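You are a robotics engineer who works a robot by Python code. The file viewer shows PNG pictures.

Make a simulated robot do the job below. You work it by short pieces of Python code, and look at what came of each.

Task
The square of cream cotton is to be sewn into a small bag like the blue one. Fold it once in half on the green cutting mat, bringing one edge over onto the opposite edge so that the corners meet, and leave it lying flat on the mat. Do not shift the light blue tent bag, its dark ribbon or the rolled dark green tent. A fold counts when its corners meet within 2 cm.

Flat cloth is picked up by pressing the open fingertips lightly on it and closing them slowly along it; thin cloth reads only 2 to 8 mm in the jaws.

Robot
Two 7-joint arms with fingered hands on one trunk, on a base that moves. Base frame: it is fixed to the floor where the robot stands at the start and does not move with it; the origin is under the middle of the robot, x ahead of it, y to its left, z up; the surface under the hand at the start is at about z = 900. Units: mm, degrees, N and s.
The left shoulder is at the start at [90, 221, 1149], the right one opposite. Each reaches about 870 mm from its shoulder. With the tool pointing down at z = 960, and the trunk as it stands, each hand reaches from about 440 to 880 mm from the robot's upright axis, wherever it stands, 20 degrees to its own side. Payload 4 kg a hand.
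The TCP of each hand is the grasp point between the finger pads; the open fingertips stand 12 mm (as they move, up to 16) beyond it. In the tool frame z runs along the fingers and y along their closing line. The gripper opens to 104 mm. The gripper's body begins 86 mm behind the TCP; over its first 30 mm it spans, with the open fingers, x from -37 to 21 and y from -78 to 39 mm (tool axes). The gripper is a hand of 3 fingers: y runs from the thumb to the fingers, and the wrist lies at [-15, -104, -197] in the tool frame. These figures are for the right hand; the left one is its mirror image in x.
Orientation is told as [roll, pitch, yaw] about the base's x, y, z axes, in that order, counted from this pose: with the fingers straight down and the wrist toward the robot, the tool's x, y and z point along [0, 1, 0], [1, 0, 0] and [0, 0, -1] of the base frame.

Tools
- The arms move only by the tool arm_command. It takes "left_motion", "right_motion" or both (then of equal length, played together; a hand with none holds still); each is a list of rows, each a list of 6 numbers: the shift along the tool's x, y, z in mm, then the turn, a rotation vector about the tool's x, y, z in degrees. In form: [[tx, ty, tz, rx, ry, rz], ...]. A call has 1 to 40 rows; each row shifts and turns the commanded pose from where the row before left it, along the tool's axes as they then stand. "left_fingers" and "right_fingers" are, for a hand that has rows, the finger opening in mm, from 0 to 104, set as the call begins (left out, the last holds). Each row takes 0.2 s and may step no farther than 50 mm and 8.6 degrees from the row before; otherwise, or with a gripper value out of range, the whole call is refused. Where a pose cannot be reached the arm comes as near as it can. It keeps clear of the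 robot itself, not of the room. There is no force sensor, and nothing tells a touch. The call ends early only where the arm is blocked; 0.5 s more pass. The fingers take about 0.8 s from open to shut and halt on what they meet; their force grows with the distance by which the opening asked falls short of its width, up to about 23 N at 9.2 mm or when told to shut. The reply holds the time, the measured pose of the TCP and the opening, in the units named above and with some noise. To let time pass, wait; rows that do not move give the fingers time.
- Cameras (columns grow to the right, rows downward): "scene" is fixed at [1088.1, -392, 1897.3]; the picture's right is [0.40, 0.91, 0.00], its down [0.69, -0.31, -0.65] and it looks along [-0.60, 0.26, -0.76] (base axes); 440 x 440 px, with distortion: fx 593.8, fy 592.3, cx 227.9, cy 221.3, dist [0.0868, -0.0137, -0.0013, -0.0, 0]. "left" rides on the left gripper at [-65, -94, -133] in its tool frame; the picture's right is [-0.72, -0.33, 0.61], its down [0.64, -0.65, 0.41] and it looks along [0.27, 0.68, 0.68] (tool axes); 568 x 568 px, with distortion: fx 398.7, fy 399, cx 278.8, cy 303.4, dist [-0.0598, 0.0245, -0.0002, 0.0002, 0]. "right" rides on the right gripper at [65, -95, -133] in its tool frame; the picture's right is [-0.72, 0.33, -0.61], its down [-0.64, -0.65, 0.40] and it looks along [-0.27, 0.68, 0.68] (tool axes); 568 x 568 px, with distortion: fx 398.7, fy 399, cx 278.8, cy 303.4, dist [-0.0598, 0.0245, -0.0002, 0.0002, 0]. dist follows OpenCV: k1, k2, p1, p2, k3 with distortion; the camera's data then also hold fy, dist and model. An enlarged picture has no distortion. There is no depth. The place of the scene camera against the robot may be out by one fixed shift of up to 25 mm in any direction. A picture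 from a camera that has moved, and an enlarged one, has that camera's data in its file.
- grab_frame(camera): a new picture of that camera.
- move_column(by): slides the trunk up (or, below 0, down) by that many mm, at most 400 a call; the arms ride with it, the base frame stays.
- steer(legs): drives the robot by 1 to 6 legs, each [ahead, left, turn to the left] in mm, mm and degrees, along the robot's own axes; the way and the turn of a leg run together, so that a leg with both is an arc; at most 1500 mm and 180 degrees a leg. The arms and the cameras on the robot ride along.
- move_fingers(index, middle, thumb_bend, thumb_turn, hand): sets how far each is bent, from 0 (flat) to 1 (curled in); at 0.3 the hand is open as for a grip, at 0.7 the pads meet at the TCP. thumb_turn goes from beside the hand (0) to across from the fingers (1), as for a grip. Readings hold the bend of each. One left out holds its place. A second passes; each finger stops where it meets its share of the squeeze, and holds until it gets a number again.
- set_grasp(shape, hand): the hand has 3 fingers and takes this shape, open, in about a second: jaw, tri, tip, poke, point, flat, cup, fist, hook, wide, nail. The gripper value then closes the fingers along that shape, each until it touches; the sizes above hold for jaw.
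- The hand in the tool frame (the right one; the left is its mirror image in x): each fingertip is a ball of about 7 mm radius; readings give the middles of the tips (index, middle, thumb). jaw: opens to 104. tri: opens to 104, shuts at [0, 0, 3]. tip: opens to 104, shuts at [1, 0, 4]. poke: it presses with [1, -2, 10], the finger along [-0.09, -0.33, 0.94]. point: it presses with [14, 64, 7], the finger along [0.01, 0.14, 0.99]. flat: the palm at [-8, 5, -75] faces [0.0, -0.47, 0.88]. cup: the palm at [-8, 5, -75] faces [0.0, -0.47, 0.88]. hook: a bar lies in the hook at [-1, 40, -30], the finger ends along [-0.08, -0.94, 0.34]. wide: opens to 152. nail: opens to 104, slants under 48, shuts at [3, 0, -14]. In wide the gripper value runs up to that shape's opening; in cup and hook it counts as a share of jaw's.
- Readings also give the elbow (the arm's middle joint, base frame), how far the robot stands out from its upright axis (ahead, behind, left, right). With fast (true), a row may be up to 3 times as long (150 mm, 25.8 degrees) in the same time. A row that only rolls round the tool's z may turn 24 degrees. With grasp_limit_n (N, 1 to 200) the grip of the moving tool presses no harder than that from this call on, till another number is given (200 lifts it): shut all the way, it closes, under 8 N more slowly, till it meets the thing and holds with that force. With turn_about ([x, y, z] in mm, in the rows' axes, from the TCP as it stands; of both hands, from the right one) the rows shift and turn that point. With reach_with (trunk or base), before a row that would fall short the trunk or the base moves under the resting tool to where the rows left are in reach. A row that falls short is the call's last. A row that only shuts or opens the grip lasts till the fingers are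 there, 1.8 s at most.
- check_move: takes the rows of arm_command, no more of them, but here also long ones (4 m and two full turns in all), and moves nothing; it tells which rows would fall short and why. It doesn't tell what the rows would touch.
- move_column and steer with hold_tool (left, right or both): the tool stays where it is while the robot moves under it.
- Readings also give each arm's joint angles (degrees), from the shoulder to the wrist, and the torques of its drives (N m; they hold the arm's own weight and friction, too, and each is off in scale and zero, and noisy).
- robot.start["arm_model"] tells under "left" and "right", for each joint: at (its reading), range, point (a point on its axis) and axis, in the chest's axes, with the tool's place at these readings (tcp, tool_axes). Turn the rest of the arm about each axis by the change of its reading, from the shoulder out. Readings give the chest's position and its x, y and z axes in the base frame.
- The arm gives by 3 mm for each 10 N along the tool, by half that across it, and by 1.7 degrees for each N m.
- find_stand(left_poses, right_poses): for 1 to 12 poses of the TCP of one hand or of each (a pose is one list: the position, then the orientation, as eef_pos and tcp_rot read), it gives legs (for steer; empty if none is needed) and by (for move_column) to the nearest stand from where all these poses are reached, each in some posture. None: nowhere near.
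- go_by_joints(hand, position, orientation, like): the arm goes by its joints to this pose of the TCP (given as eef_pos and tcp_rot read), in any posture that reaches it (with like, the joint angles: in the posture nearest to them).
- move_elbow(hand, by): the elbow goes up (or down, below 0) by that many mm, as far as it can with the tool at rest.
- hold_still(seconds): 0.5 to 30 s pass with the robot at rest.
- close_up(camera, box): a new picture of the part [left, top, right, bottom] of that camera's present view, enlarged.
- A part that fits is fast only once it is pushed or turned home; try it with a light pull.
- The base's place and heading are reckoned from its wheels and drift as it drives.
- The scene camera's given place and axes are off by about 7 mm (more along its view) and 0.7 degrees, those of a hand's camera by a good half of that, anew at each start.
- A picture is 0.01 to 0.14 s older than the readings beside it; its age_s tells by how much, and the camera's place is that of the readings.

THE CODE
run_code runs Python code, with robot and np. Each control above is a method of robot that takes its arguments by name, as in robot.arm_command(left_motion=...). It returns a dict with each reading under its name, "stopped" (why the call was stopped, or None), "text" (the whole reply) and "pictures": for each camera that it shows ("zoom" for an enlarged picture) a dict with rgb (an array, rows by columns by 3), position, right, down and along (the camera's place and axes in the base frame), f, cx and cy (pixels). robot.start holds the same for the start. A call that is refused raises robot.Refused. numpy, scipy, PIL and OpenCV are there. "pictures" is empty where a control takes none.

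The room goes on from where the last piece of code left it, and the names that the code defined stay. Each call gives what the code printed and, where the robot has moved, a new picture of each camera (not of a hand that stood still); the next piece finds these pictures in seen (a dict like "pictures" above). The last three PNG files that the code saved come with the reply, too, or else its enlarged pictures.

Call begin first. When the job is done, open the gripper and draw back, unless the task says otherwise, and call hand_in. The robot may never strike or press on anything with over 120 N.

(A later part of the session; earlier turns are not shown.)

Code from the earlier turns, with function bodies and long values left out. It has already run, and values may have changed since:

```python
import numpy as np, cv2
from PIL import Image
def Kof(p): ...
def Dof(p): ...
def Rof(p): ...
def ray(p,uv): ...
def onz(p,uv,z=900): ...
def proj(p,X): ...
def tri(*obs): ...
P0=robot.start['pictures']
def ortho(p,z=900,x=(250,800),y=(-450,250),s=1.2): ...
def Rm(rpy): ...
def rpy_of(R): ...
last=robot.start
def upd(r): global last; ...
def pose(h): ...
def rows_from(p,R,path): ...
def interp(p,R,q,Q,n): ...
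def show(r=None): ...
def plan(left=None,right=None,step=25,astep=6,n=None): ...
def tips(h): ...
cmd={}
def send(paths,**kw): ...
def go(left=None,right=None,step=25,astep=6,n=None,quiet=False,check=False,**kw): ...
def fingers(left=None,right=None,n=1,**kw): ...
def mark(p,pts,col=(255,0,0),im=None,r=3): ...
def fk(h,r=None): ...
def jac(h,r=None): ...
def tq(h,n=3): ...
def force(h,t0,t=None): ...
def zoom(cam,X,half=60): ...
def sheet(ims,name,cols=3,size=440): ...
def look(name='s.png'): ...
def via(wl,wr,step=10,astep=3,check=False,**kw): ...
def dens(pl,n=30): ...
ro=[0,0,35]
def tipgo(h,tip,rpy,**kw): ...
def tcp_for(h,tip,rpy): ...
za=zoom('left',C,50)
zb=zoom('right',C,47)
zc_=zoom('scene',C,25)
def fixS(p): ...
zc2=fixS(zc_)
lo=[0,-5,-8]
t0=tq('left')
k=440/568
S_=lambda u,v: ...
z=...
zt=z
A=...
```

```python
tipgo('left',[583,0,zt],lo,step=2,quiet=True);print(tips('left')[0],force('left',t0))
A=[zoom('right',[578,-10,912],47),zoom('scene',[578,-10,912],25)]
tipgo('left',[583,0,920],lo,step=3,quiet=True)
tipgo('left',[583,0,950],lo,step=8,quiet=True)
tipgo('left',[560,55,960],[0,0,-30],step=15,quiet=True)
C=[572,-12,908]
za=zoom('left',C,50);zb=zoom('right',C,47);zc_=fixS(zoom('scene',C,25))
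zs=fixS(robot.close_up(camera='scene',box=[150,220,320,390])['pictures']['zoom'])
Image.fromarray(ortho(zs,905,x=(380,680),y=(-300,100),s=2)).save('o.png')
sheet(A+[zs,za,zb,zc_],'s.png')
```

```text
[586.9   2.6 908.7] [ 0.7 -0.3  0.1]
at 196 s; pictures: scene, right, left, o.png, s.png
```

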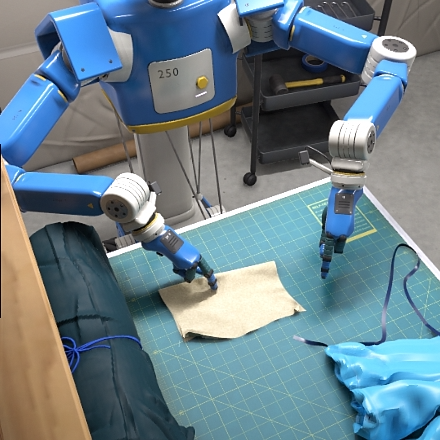

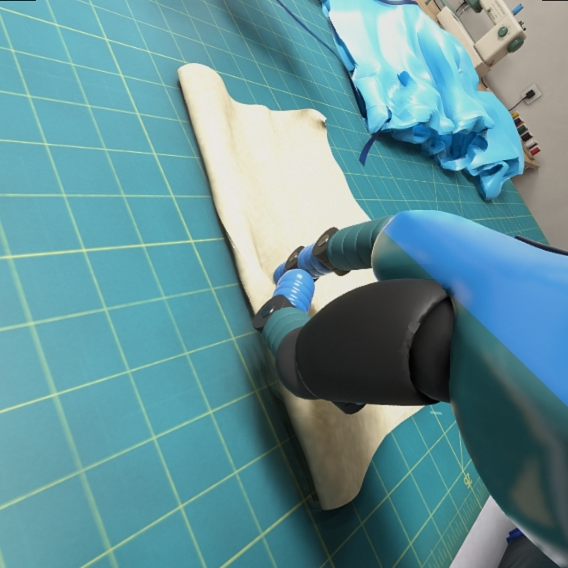

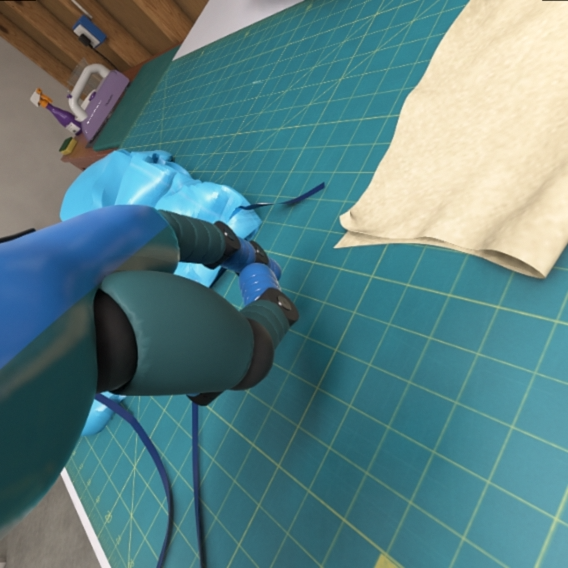

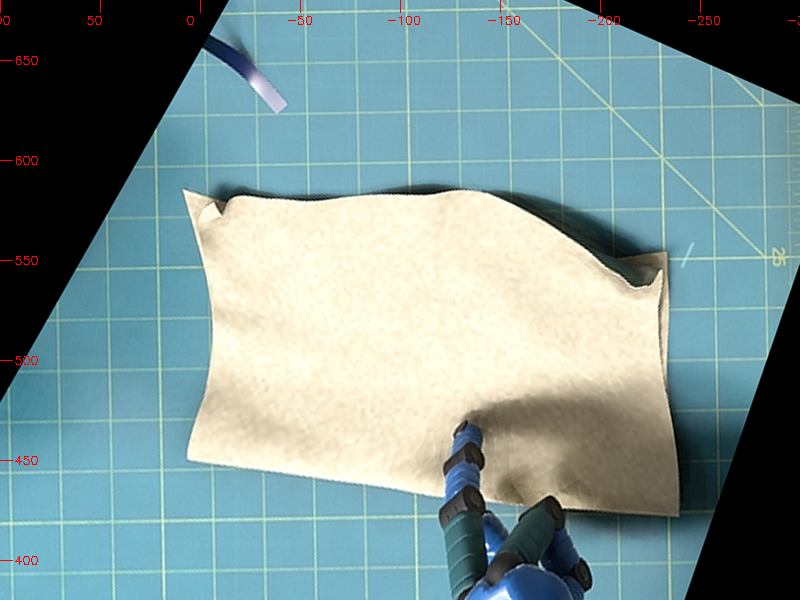

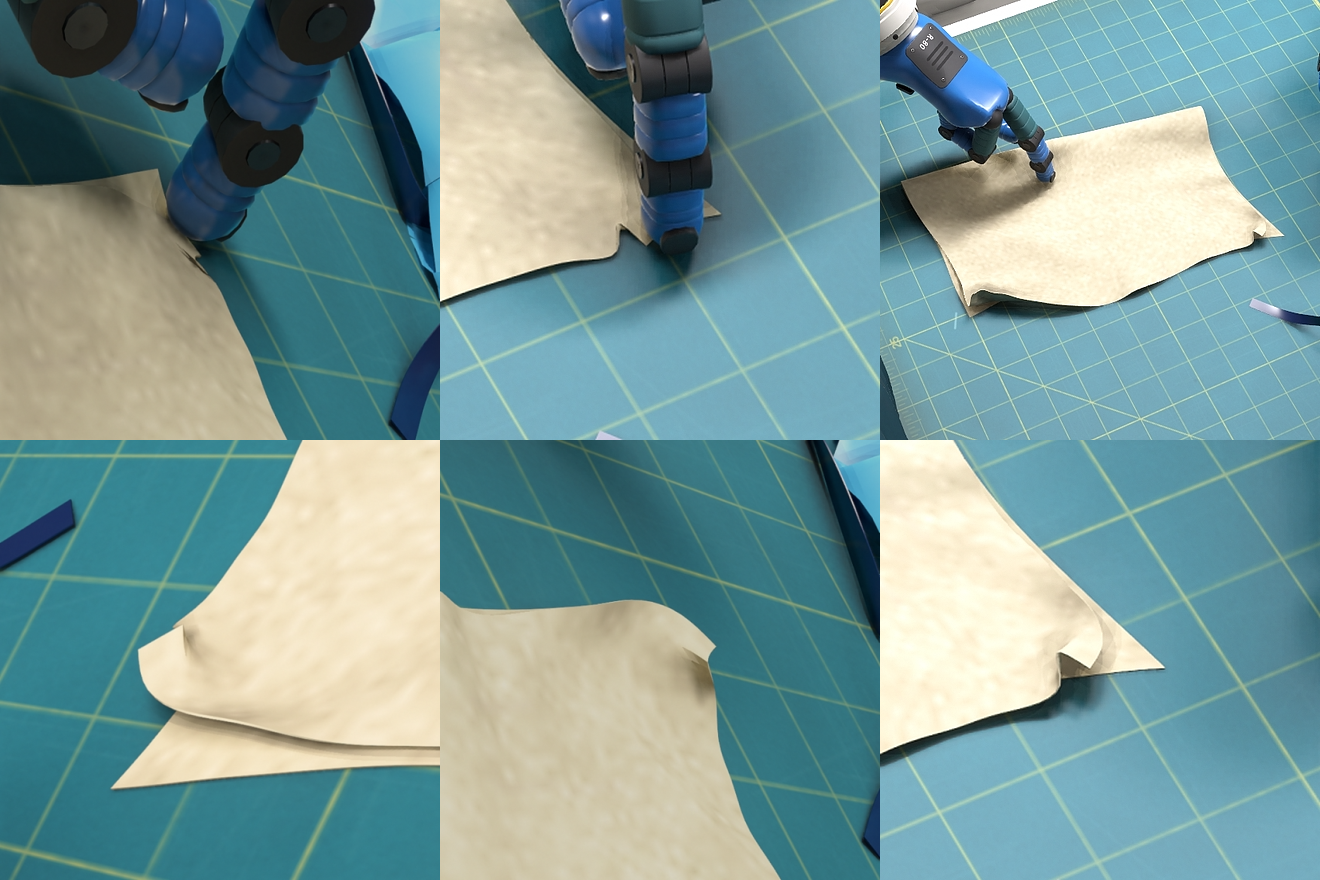

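```python
H=lambda u,v:(u*568/440,v*568/440)
tl=tri((za,H(139,210)),(zb,H(276,208)),(zc_,(210,228)));print('top L',tl)
print('kink',tri((za,H(183,186)),(zb,H(249,209)),(zc_,(179,213))))
print('low L',tri((za,H(111,349)),(zc_,(285,229))),onz(za,H(111,349),903))
tipgo('right',[466,-135,925],ro,step=3,quiet=True)
tipgo('right',[470,-160,965],ro,step=10,quiet=True)
go(left=tcp_for('left',[530,-60,975],[0,0,-35]),right=tcp_for('right',[520,-255,975],[0,0,10]),step=15)
C=[548,-228,915]
za=zoom('left',C,47);zb=zoom('right',C,60);zc_=fixS(zoom('scene',C,28))
zs=fixS(robot.close_up(camera='scene',box=[150,220,320,390])['pictures']['zoom'])
sheet([za,zb,zc_,zs],'s.png',cols=2,size=568)
```

```text
top L (array([584. , -10.1, 913. ]), [0.3, 0.6, 0.6])
kink (array([576.6, -13.5, 912.9]), [1.7, 1.9, 0.8])
low L (array([585.4,   9.3, 903.1]), [0.1, 0.1]) [585.5   9.2 903. ]
t 201.8 stopped None
left [490.7, -11.7, 980.9] [0.3, 0.4, -34.7] w 95.9 elbow [245.1, 330.8, 1130.7] q [77.2, 40.3, -60.0, 91.2, 66.6, -67.5, 32.1]
right [458.7, -277.1, 976.4] [0.2, 0.3, 10.0] w 0.1 elbow [105.7, -495.9, 1092.9] q [45.7, 69.6, -30.9, 107.7, 64.9, -73.8, 32.3]
at 202 s; pictures: scene, right, left, s.png
```

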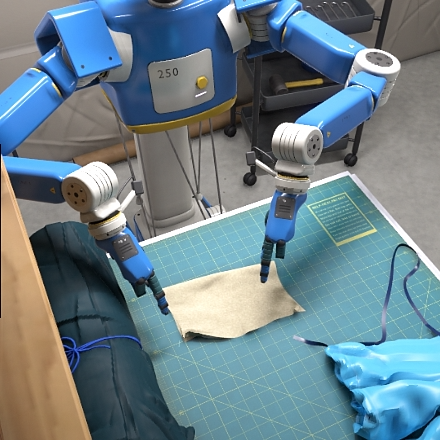

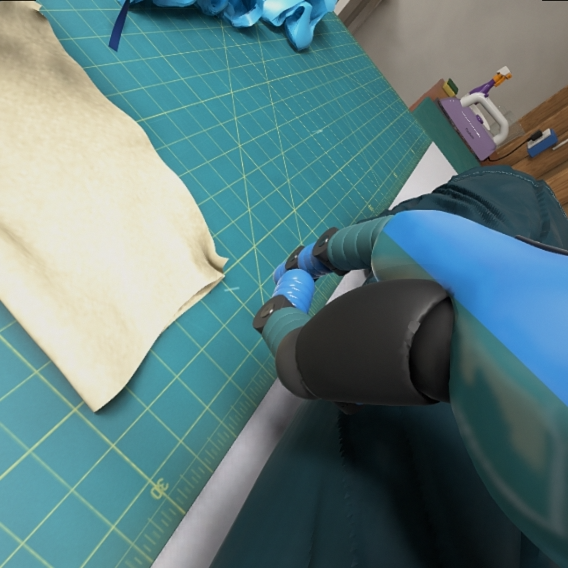

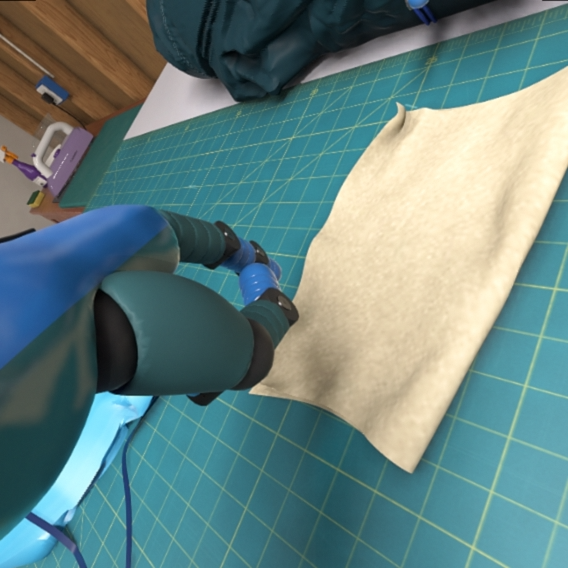

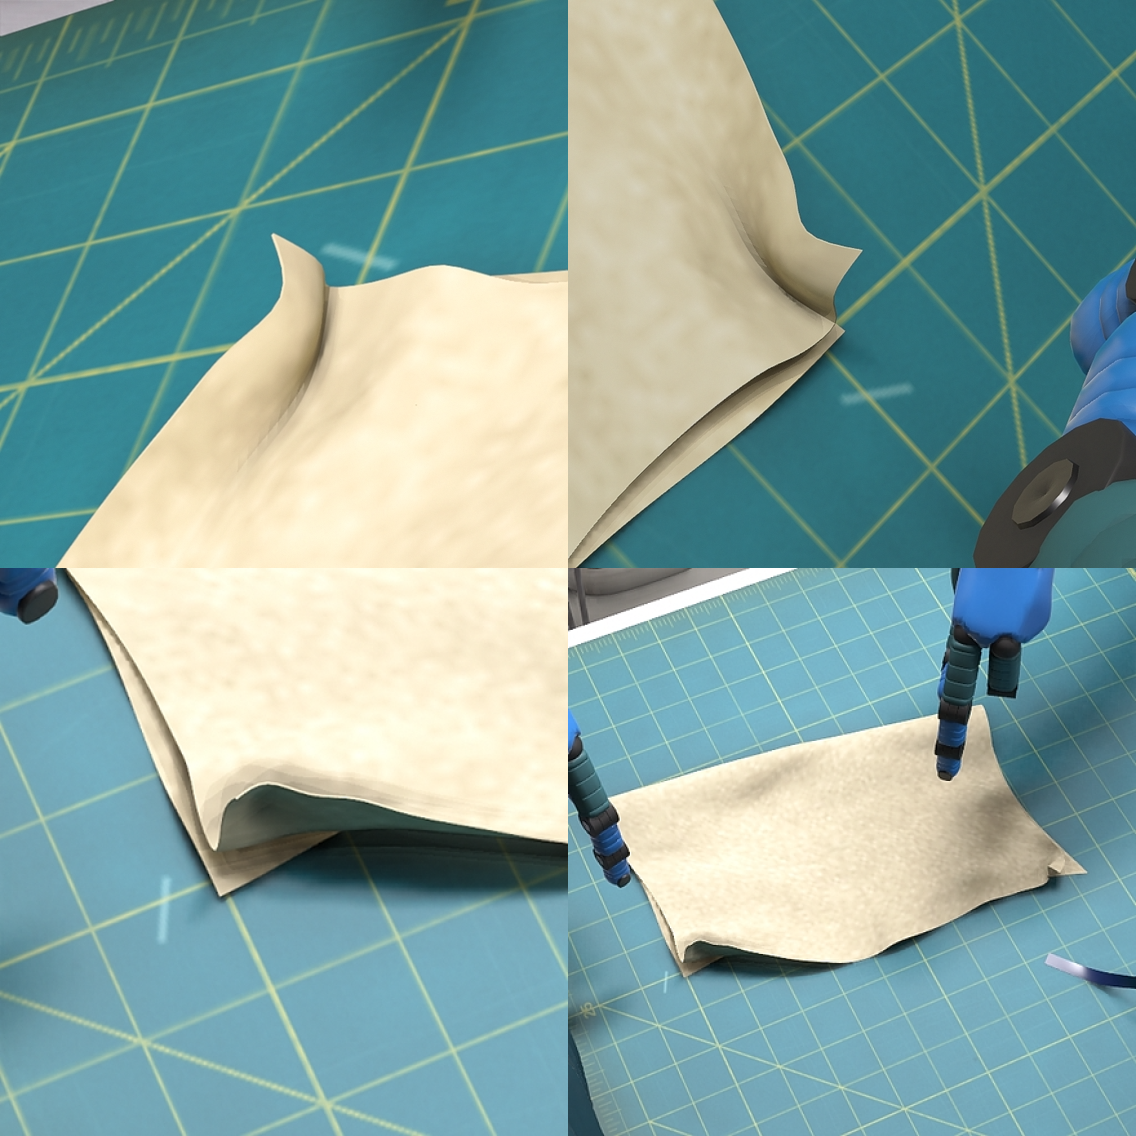

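```python
print('top R',tri((za,(273,234)),(zb,(294,250)),(zc_,S_(235,230))))
print('crease end',tri((zb,(266,322)),(zc_,S_(214,281))))
print('low R',tri((zb,(277,332)),(zc_,S_(221,327))),onz(zb,(277,332),903))
Sf=fixS(P0['scene'])
print('knot',tri((P0['right'],(280,305)),(Sf,(75,350))),'cord end',tri((P0['right'],(246,246)),(Sf,(112,347))))
for uv in((30,235),(60,222),(92,225),(108,260)): print(uv,onz(Sf,uv,960),onz(Sf,uv,1000))
print(robot.check_move(right_motion=plan(right=tcp_for('right',[575,-235,910],[0,0,0]))['right_motion'])['text'])
```

```text
top R (array([ 545.7, -226. ,  923.7]), [1.7, 1.2, 1.2])
crease end (array([ 546.9, -230.3,  908.3]), [0.6, 0.6])
low R (array([ 553. , -232. ,  902.2]), [0.2, 0.2]) [ 552.3 -231.8  903. ]
knot (array([ 567.5, -415.9, 1035.1]), [2.0, 2.0]) cord end (array([ 588. , -363.5, 1038.8]), [0.8, 0.8])
(30, 235) [ 227.6 -438.5  960. ] [ 264.8 -436.2 1000. ]
(60, 222) [ 217.3 -375.4  960. ] [ 254.9 -375.8 1000. ]
(92, 225) [ 251.8 -317.6  960. ] [ 287.9 -320.4 1000. ]
(108, 260) [ 353.1 -313.3  960. ] [ 384.9 -316.3 1000. ]
every row is in reach
right fingertips at the last pose, as now bent (base frame): [[576.0, -236.0, 910.0], [505.0, -260.0, 968.0], [544.0, -233.0, 937.0]]
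at 202 s; pictures: scene
```

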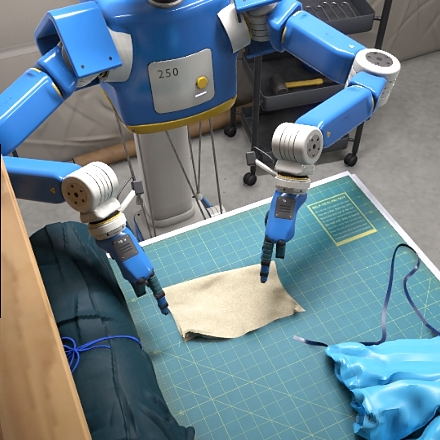

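```python
r=upd(robot.move_column(by=70,hold_tool='both'));show()
print({h:cmd[h][0] for h in cmd})
for h in cmd:
    p,R=pose(h);cmd[h]=(p,R)
lo=[0,0,-35];ro=[0,-5,0]
go(left=tcp_for('left',[500,-120,945],lo),right=tcp_for('right',[528,-218,945],ro),step=12)
print(tips('left')[0],tips('right')[0])
```

```text
t 203.6 stopped None
left [490.8, -11.9, 980.5] [0.2, 0.4, -34.7] w 95.9 elbow [241.6, 335.4, 1166.1] q [71.6, 38.7, -63.6, 90.8, 60.7, -61.8, 33.4]
right [460.0, -277.2, 975.2] [0.2, 0.3, 10.0] w 0.1 elbow [97.8, -492.6, 1137.1] q [39.5, 67.2, -34.1, 107.2, 58.4, -67.0, 33.2]
{'left': array([486.5, -13.5, 976.1]), 'right': array([ 460.5, -279.7,  975. ])}
t 205.4 stopped None
left [454.5, -75.7, 948.0] [-0.1, -0.1, -35.2] w 95.9 elbow [248.2, 296.3, 1142.4] q [70.4, 30.8, -66.3, 91.7, 52.0, -62.8, 42.3]
right [465.6, -232.2, 940.1] [0.0, -5.0, -0.1] w 0.1 elbow [113.7, -469.9, 1091.2] q [38.0, 58.8, -38.2, 111.3, 37.6, -71.3, 52.4]
[ 497.3 -122.7  948.1] [ 527.8 -218.2  945.7]
at 205 s; pictures: scene, right, left
```

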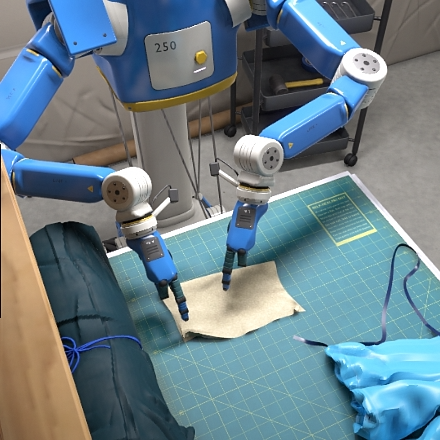

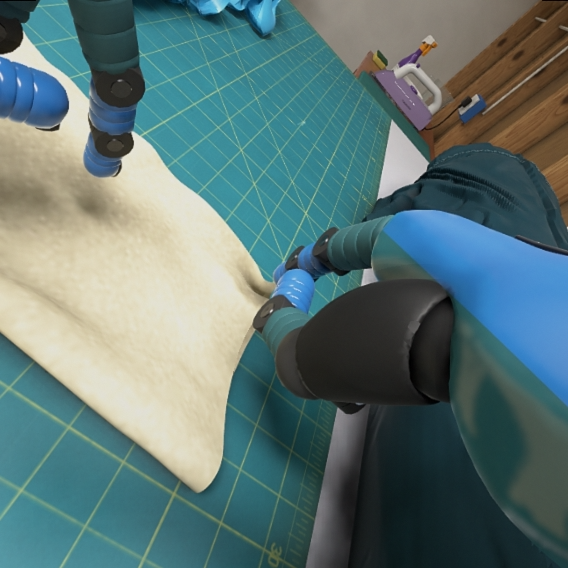

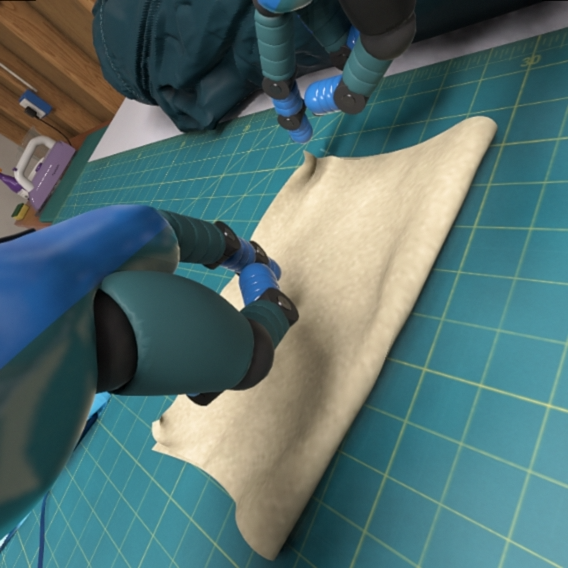

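```python
def touch(h,xy,o,thr=0.2,z0=921,zs_=(916,913,911,909.5,908,907,906,905,904,903,902,901,900)):
    tipgo(h,[*xy,z0],o,step=5,quiet=True)
    t=tq(h,2)
    for z in zs_:
        tipgo(h,[*xy,z],o,n=2,quiet=True)
        d=np.array(last[h+'_joint torques'][4:])-t[4:];zm=tips(h)[0][2]
        if (zm<912.5 and np.abs(d).max()>thr) or zm<907.5:break
    print(h,'touch cmd z',z,'tip',tips(h)[0],np.round(d,2).tolist(),force(h,t))
    return z,t
ro=[0,3,3]
tipgo('right',[528,-218,945],ro,quiet=True)
zl,t0=touch('left',(502,-120),lo,thr=0.25)
tipgo('right',[530,-219,912],ro,step=4,quiet=True);print(tips('right')[0],last['right_elbow'])
t0r=tq('right',2)
C=[555,-228,912]
A=[zoom('left',C,50),zoom('scene',C,30)]
for x,y,z in((545,-223,911),(558,-227,910)):
    tipgo('right',[x,y,z],ro,step=2,quiet=True);print(tips('right')[0],force('right',t0r))
    A+=[zoom('left',C,50),zoom('scene',C,30)]
sheet(A[0::2]+A[1::2],'s.png')
```

```text
left touch cmd z 904 tip [ 501.3 -122.8  908.4] [0.06, -0.52, -0.01] [-0.6 -0.6  4.7]
[ 529.6 -219.2  913.4] [126.7, -463.9, 1095.8]
[ 543.  -222.   913.5] [-0.   0.  -0.4]
[ 557.1 -226.7  912.1] [-0.1 -0.3  0.1]
at 222 s; pictures: scene, right, left, s.png
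```

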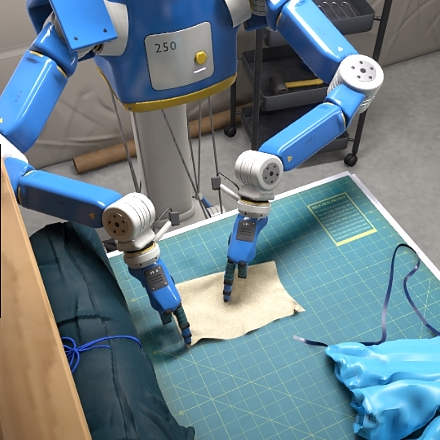

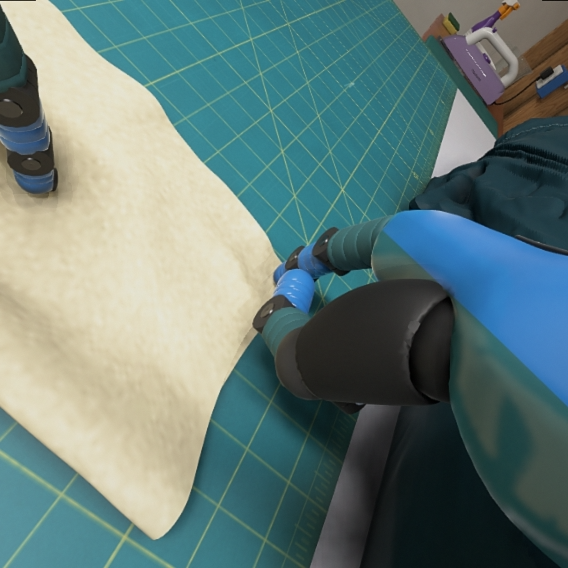

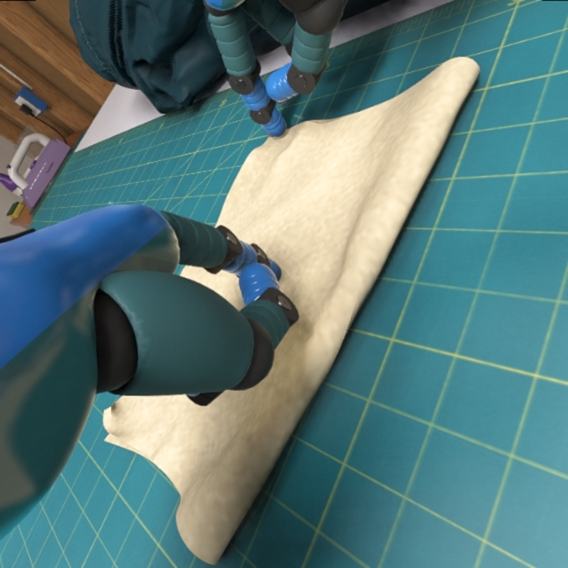

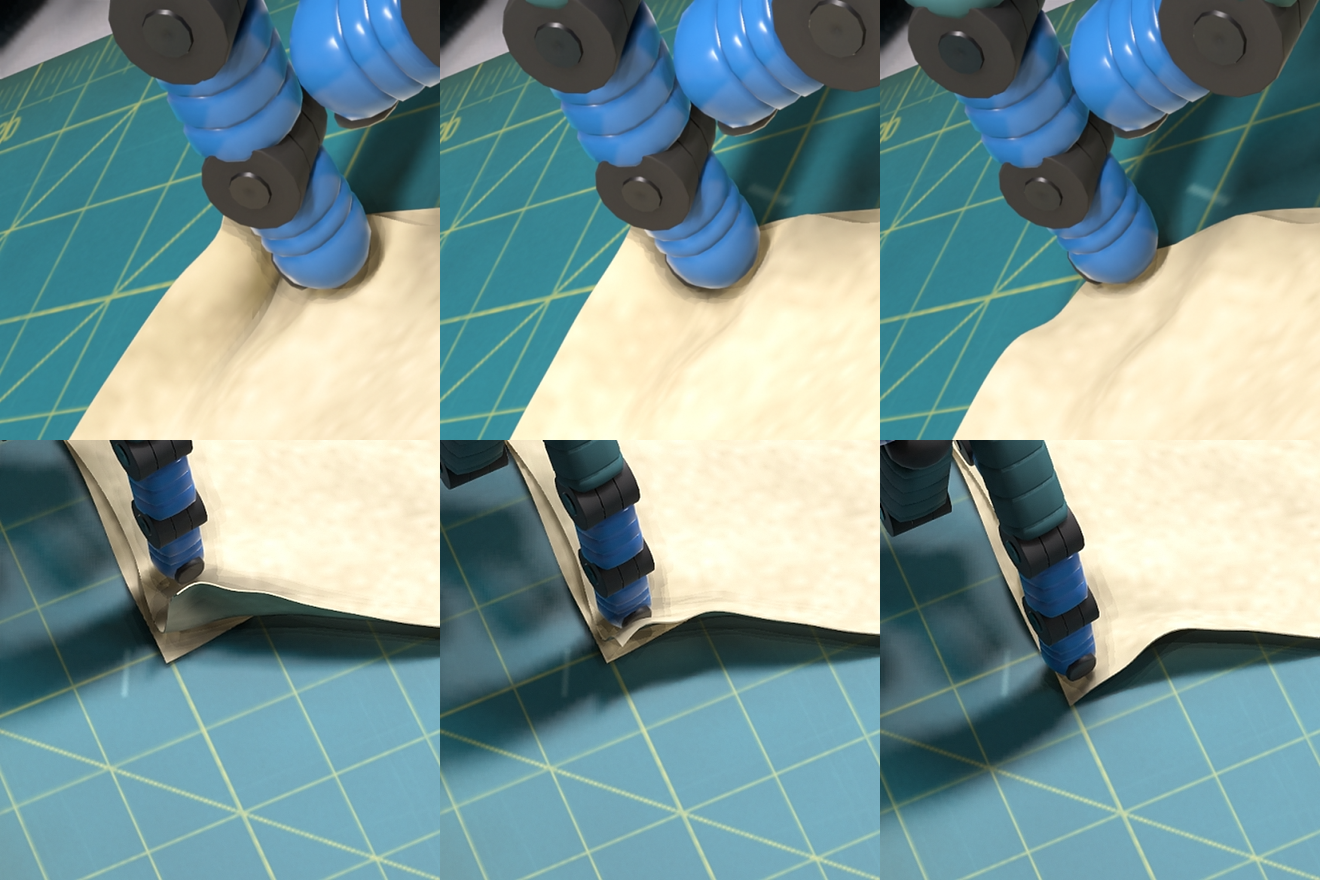

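```python
for z in (908,906.5,905):
    tipgo('right',[559,-227,z],ro,n=2,quiet=True);F=force('right',t0r);print(z,tips('right')[0],F)
    if F[2]>3:break
upd(robot.hold_still(seconds=5))
A=[zoom('left',C,50),zoom('scene',C,30)]
tipgo('right',[559,-227,918],ro,step=2,quiet=True)
tipgo('right',[550,-227,950],ro,step=6,quiet=True)
A+=[zoom('left',C,50),zoom('scene',C,30)]
upd(robot.hold_still(seconds=5))
A+=[zoom('left',C,50),zoom('scene',C,30)]
sheet(A[0::2]+A[1::2],'s.png')
```

```text
908 [ 557.5 -225.3  909.9] [ 0.1 -0.1 -0.3]
906.5 [ 559.1 -227.1  908.5] [-0.3 -0.1  0.7]
905 [ 558.4 -225.6  908.3] [-0.   0.3  2.3]
at 238 s; pictures: scene, right, s.png
```

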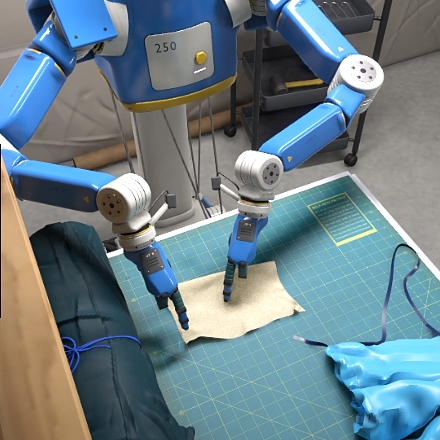

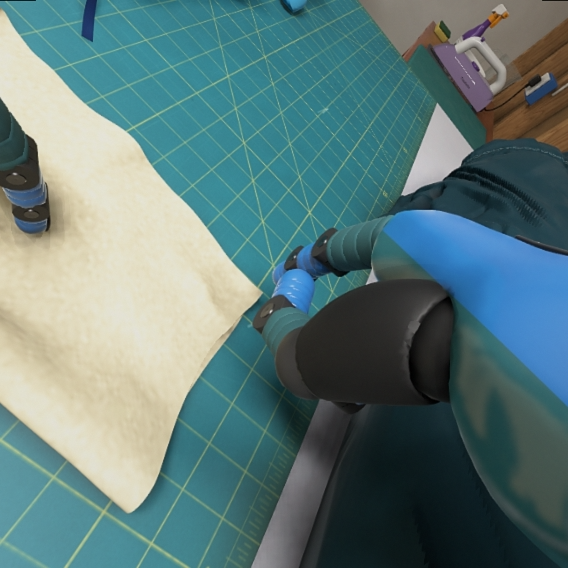

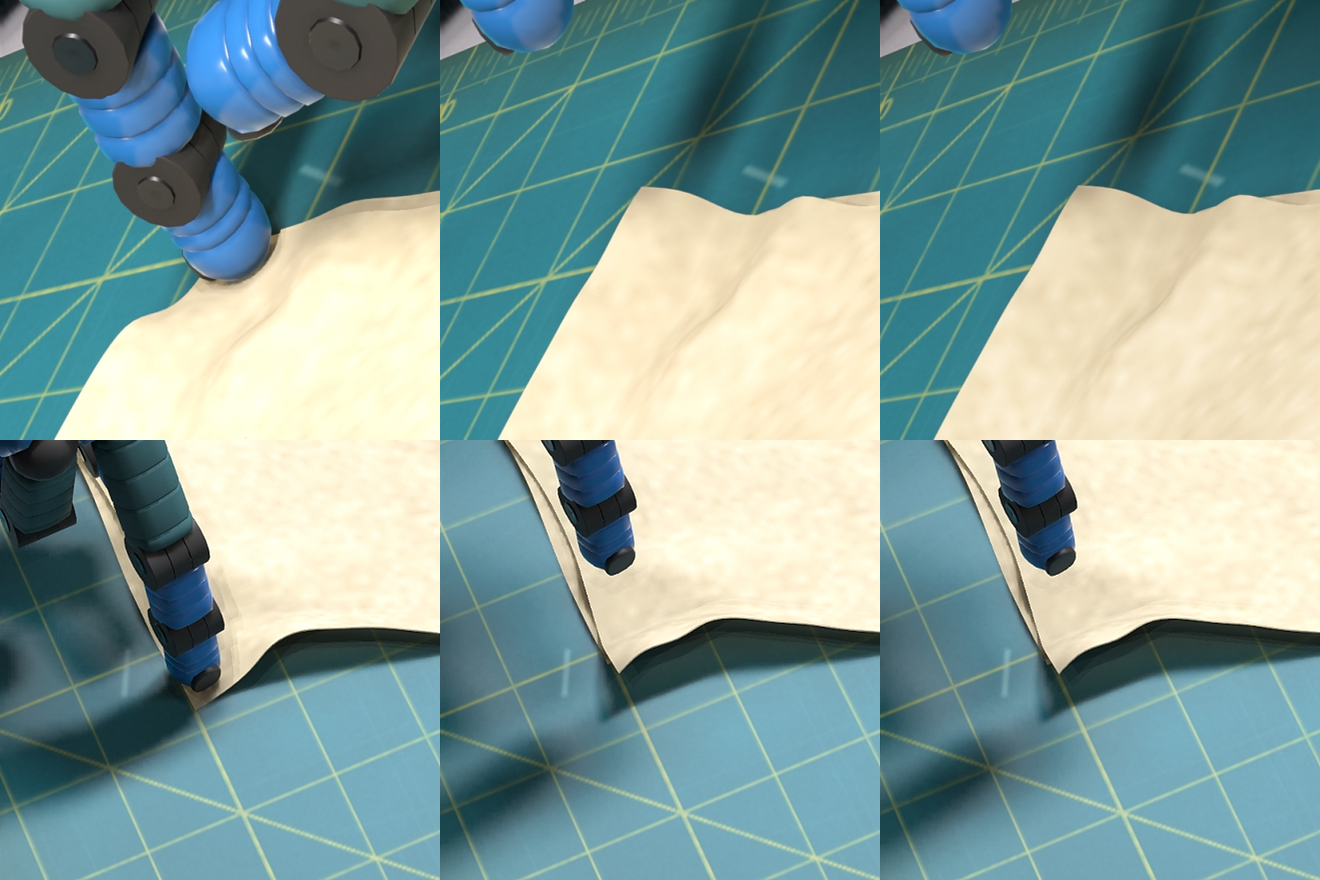

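```python
za,zc_=A[4],fixS(A[5]);zb=robot.grab_frame(camera='right')['pictures']['right']
print('top R',tri((za,H(199,186)),(zc_,(180,233)),(zb,(262,292))))
tipgo('left',[502,-120,925],lo,step=3,quiet=True)
go(left=tcp_for('left',[520,-20,990],[0,0,-30]),right=tcp_for('right',[470,-240,990],[0,0,20]),step=12)
zs=fixS(robot.close_up(camera='scene',box=[150,220,320,390])['pictures']['zoom'])
Image.fromarray(ortho(zs,905,x=(380,680),y=(-300,100),s=2)).save('o.png')
sheet([zs],'s.png',cols=1,size=880)
```

```text
top R (array([ 562.2, -232.3,  913.7]), [2.5, 1.2, 1.9])
t 242.3 stopped None
left [470.6, 22.8, 993.3] [-0.1, -0.1, -30.1] w 0.2 elbow [228.1, 364.5, 1173.1] q [70.0, 45.3, -62.5, 99.3, 59.1, -64.2, 40.0]
right [415.2, -273.9, 992.3] [-0.3, 0.1, 20.1] w 0.0 elbow [66.7, -514.7, 1151.7] q [34.3, 74.0, -29.5, 115.3, 66.6, -63.7, 24.9]
at 242 s; pictures: scene, right, left, o.png, s.png
```

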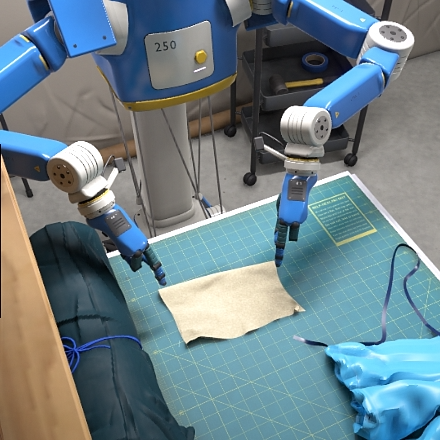

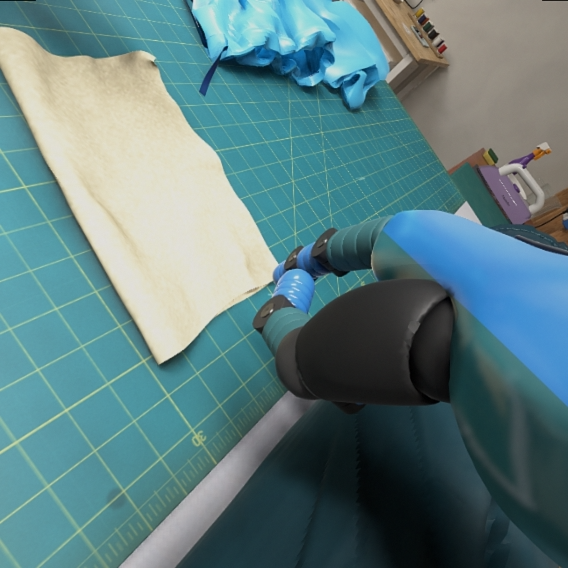

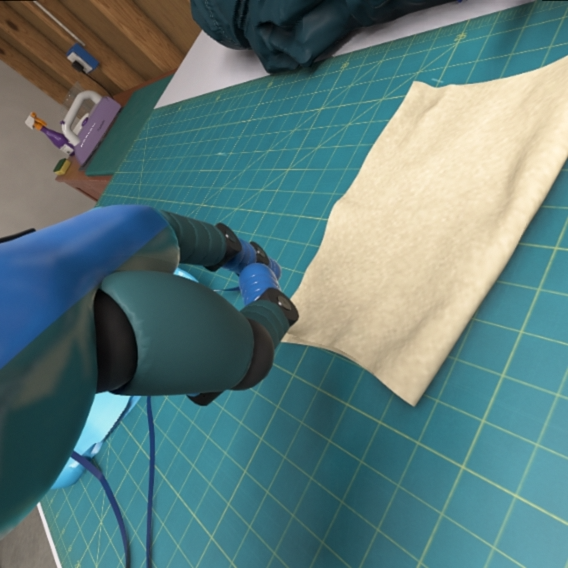

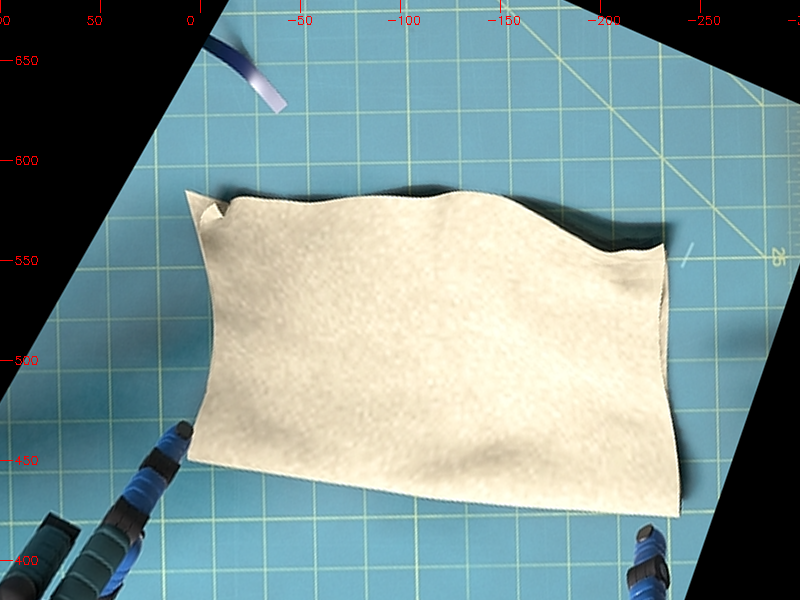

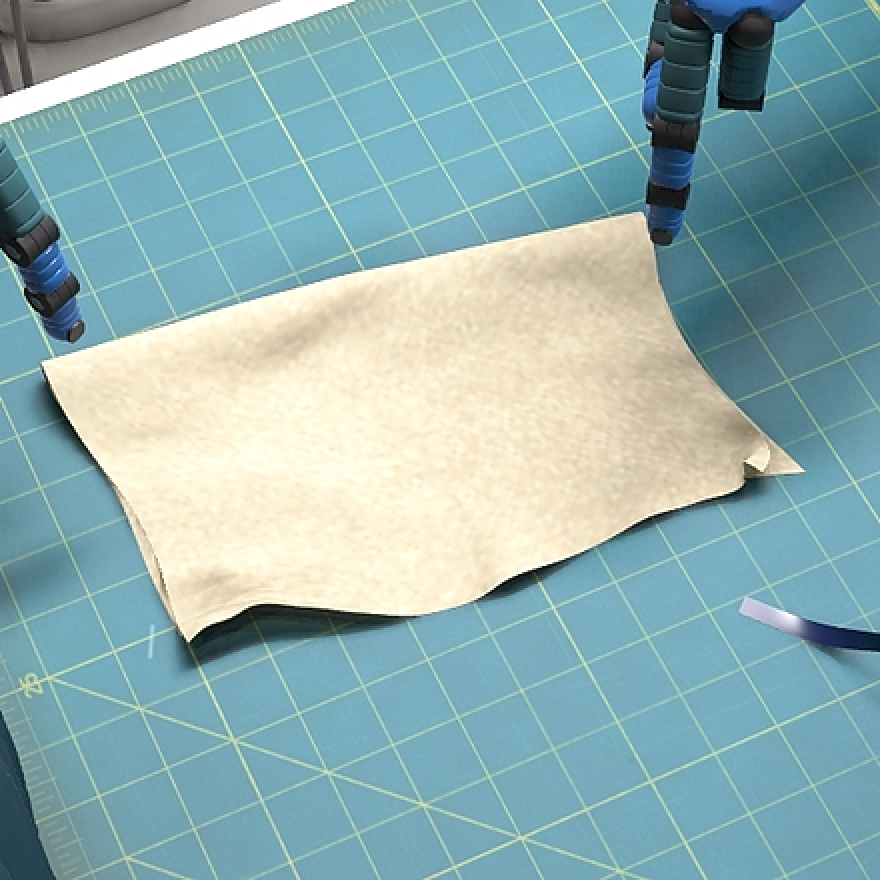

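```python
lo=[0,-3,-22];ro=[0,0,35]
go(left=tcp_for('left',[579,-30,945],lo),right=tcp_for('right',[545,-100,945],ro),step=12)
print(tips('left')[0],tips('right')[0])
zr,t0r=touch('right',(548,-98),ro,thr=0.3)
tipgo('left',[580,-28,912],lo,step=4,quiet=True);t0=tq('left',2);print(tips('left')[0])
C=[580,-8,908]
sheet([zoom('right',C,47),zoom('scene',C,25)],'s.png',cols=2)
```

```text
t 245.8 stopped None
left [524.4, 5.7, 942.2] [-0.3, -3.3, -22.5] w 0.2 elbow [239.1, 328.9, 1142.8] q [67.7, 36.7, -64.6, 86.8, 48.4, -59.4, 45.9]
right [499.3, -147.1, 947.7] [-0.4, 0.0, 35.1] w 0.0 elbow [170.4, -417.9, 1104.1] q [50.0, 49.2, -42.3, 93.6, 62.4, -63.6, 9.9]
[576.6 -31.  944.8] [543.3 -98.8 947.8]
right touch cmd z 906 tip [547.7 -95.6 909.1] [0.08, -0.33, -0.1] [ 0.1 -0.3  3.4]
[577.1 -29.3 913.2]
at 256 s; pictures: scene, right, left, s.png
```

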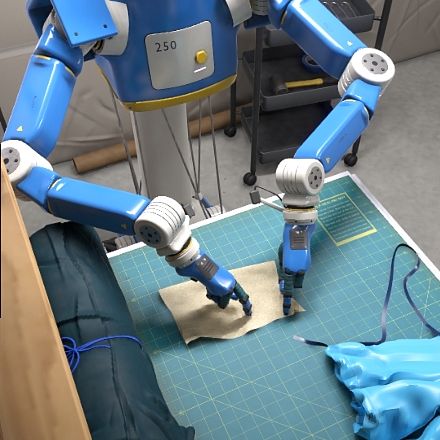

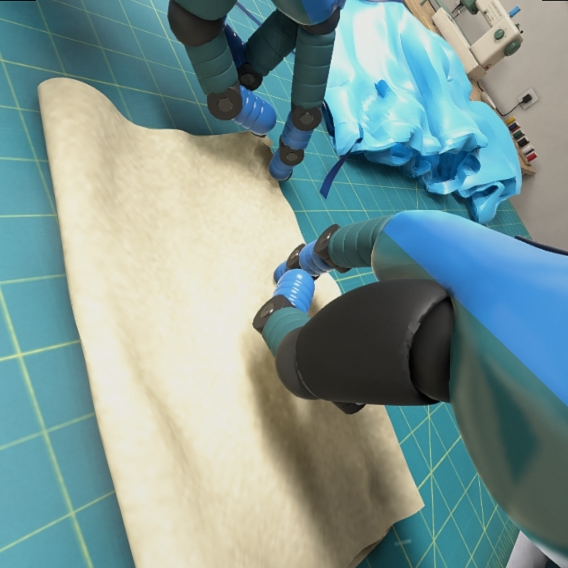

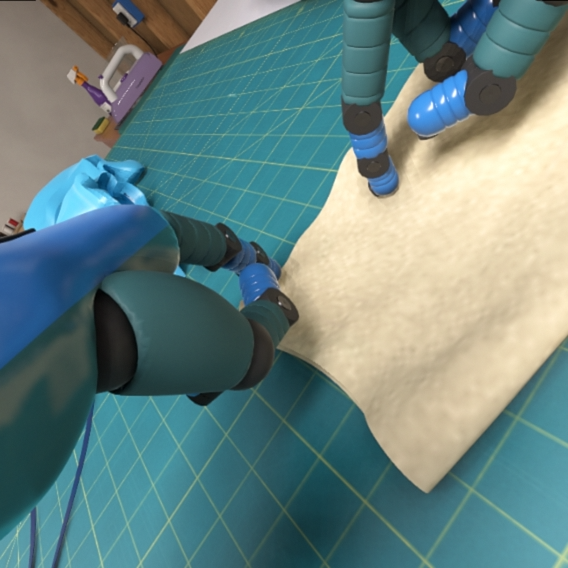

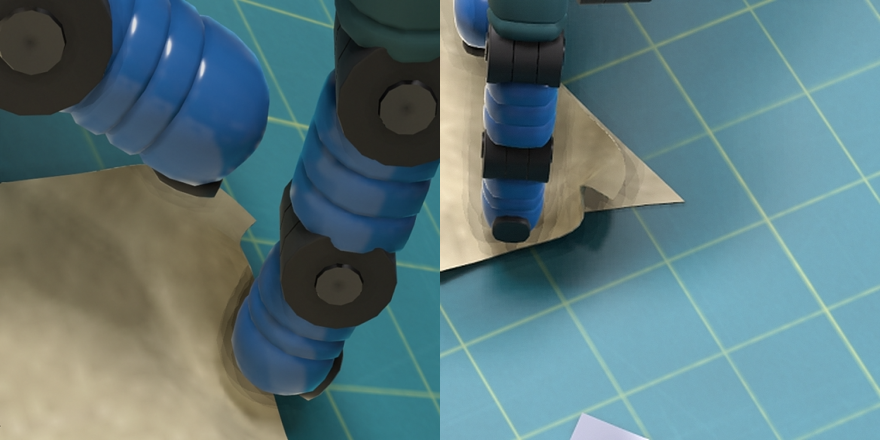

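```python
tipgo('left',[579,-26,907.5],lo,step=2,quiet=True);print(tips('left')[0],force('left',t0))
A=[]
for x,y,z in((580,-16,907),(582,-8,906.5),(585,-1,906)):
    tipgo('left',[x,y,z],lo,step=1.5,quiet=True);print(tips('left')[0],force('left',t0))
    A+=[zoom('right',C,47),zoom('scene',C,25)]
sheet(A[0::2]+A[1::2],'s.png')
```

```text
[576.7 -28.  907.2] [ 0.8 -0.3  0.9]
[578.  -17.5 908.4] [-0.   0.2  1.8]
[580.9 -11.2 908.2] [ 0.8 -2.4  3.1]
[583.2  -2.1 908.9] [ 1.  -2.   2.4]
at 263 s; pictures: scene, right, left, s.png
```

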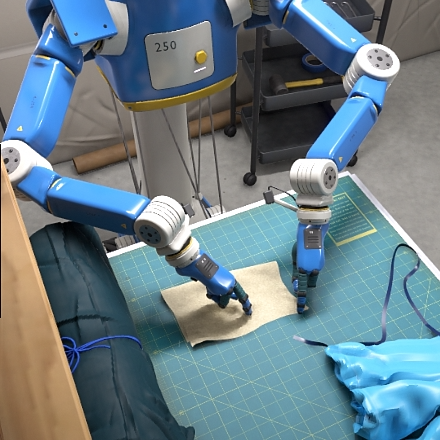

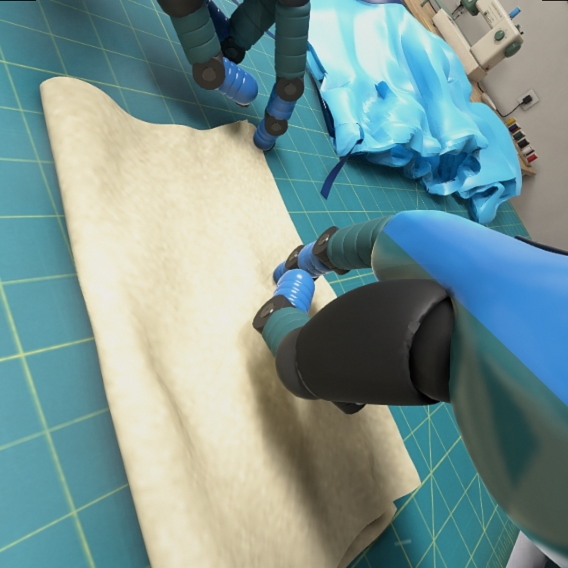

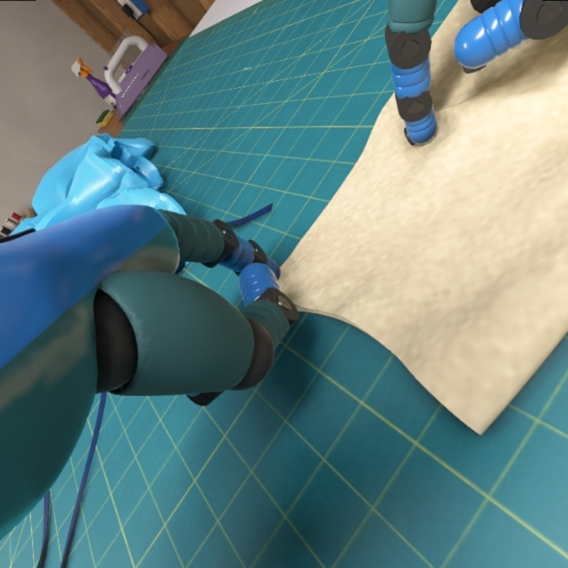

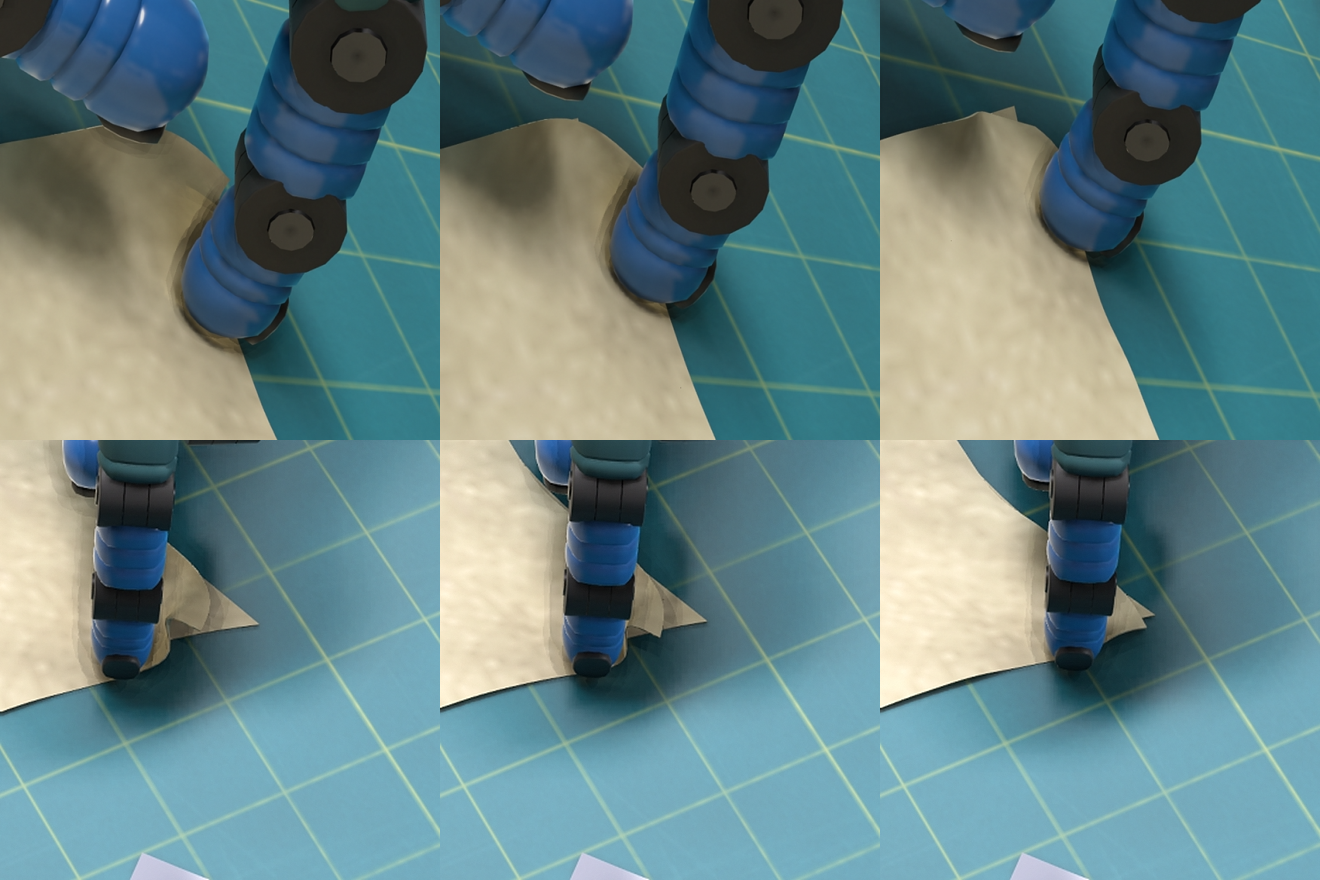

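```python
upd(robot.hold_still(seconds=2))
tipgo('left',[585,-1,912],lo,step=2,quiet=True)
tipgo('left',[586,4,912],lo,step=2,quiet=True)
tipgo('left',[586,4,905.5],lo,step=2,quiet=True);print(tips('left')[0],force('left',t0))
upd(robot.hold_still(seconds=3))
tipgo('left',[586,4,920],lo,step=2,quiet=True)
tipgo('left',[583,4,950],lo,step=8,quiet=True)
tipgo('right',[548,-98,922],ro,step=2,quiet=True)
tipgo('right',[540,-105,955],ro,step=8,quiet=True)
go(left=tcp_for('left',[550,60,975],[0,0,-30]),right=tcp_for('right',[510,-262,985],[0,0,12]),step=12,quiet=True)
def inspect(CL=(585,5,906),CR=(558,-228,908)):
    global V,zs
    V=dict(LL=zoom('left',CL,50),LR=zoom('right',CL,47),LS=fixS(zoom('scene',CL,25)),RL=zoom('left',CR,47),RR=zoom('right',CR,50),RS=fixS(zoom('scene',CR,25)))
    zs=fixS(robot.close_up(camera='scene',box=[150,220,320,390])['pictures']['zoom'])
    Image.fromarray(ortho(zs,905,x=(380,680),y=(-300,100),s=2)).save('o.png')
    sheet(list(V.values()),'s.png')
def T(side,l=None,r=None,s=None):
    o=[]
    if l:o.append((V[side+'L'],H(*l)))
    if r:o.append((V[side+'R'],H(*r)))
    if s:o.append((V[side+'S'],s))
    return tri(*o)
inspect()
```

```text
[585.2   3.1 908.7] [-0.4  0.2  3.7]
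at 281 s; pictures: scene, right, left, o.png, s.png
```

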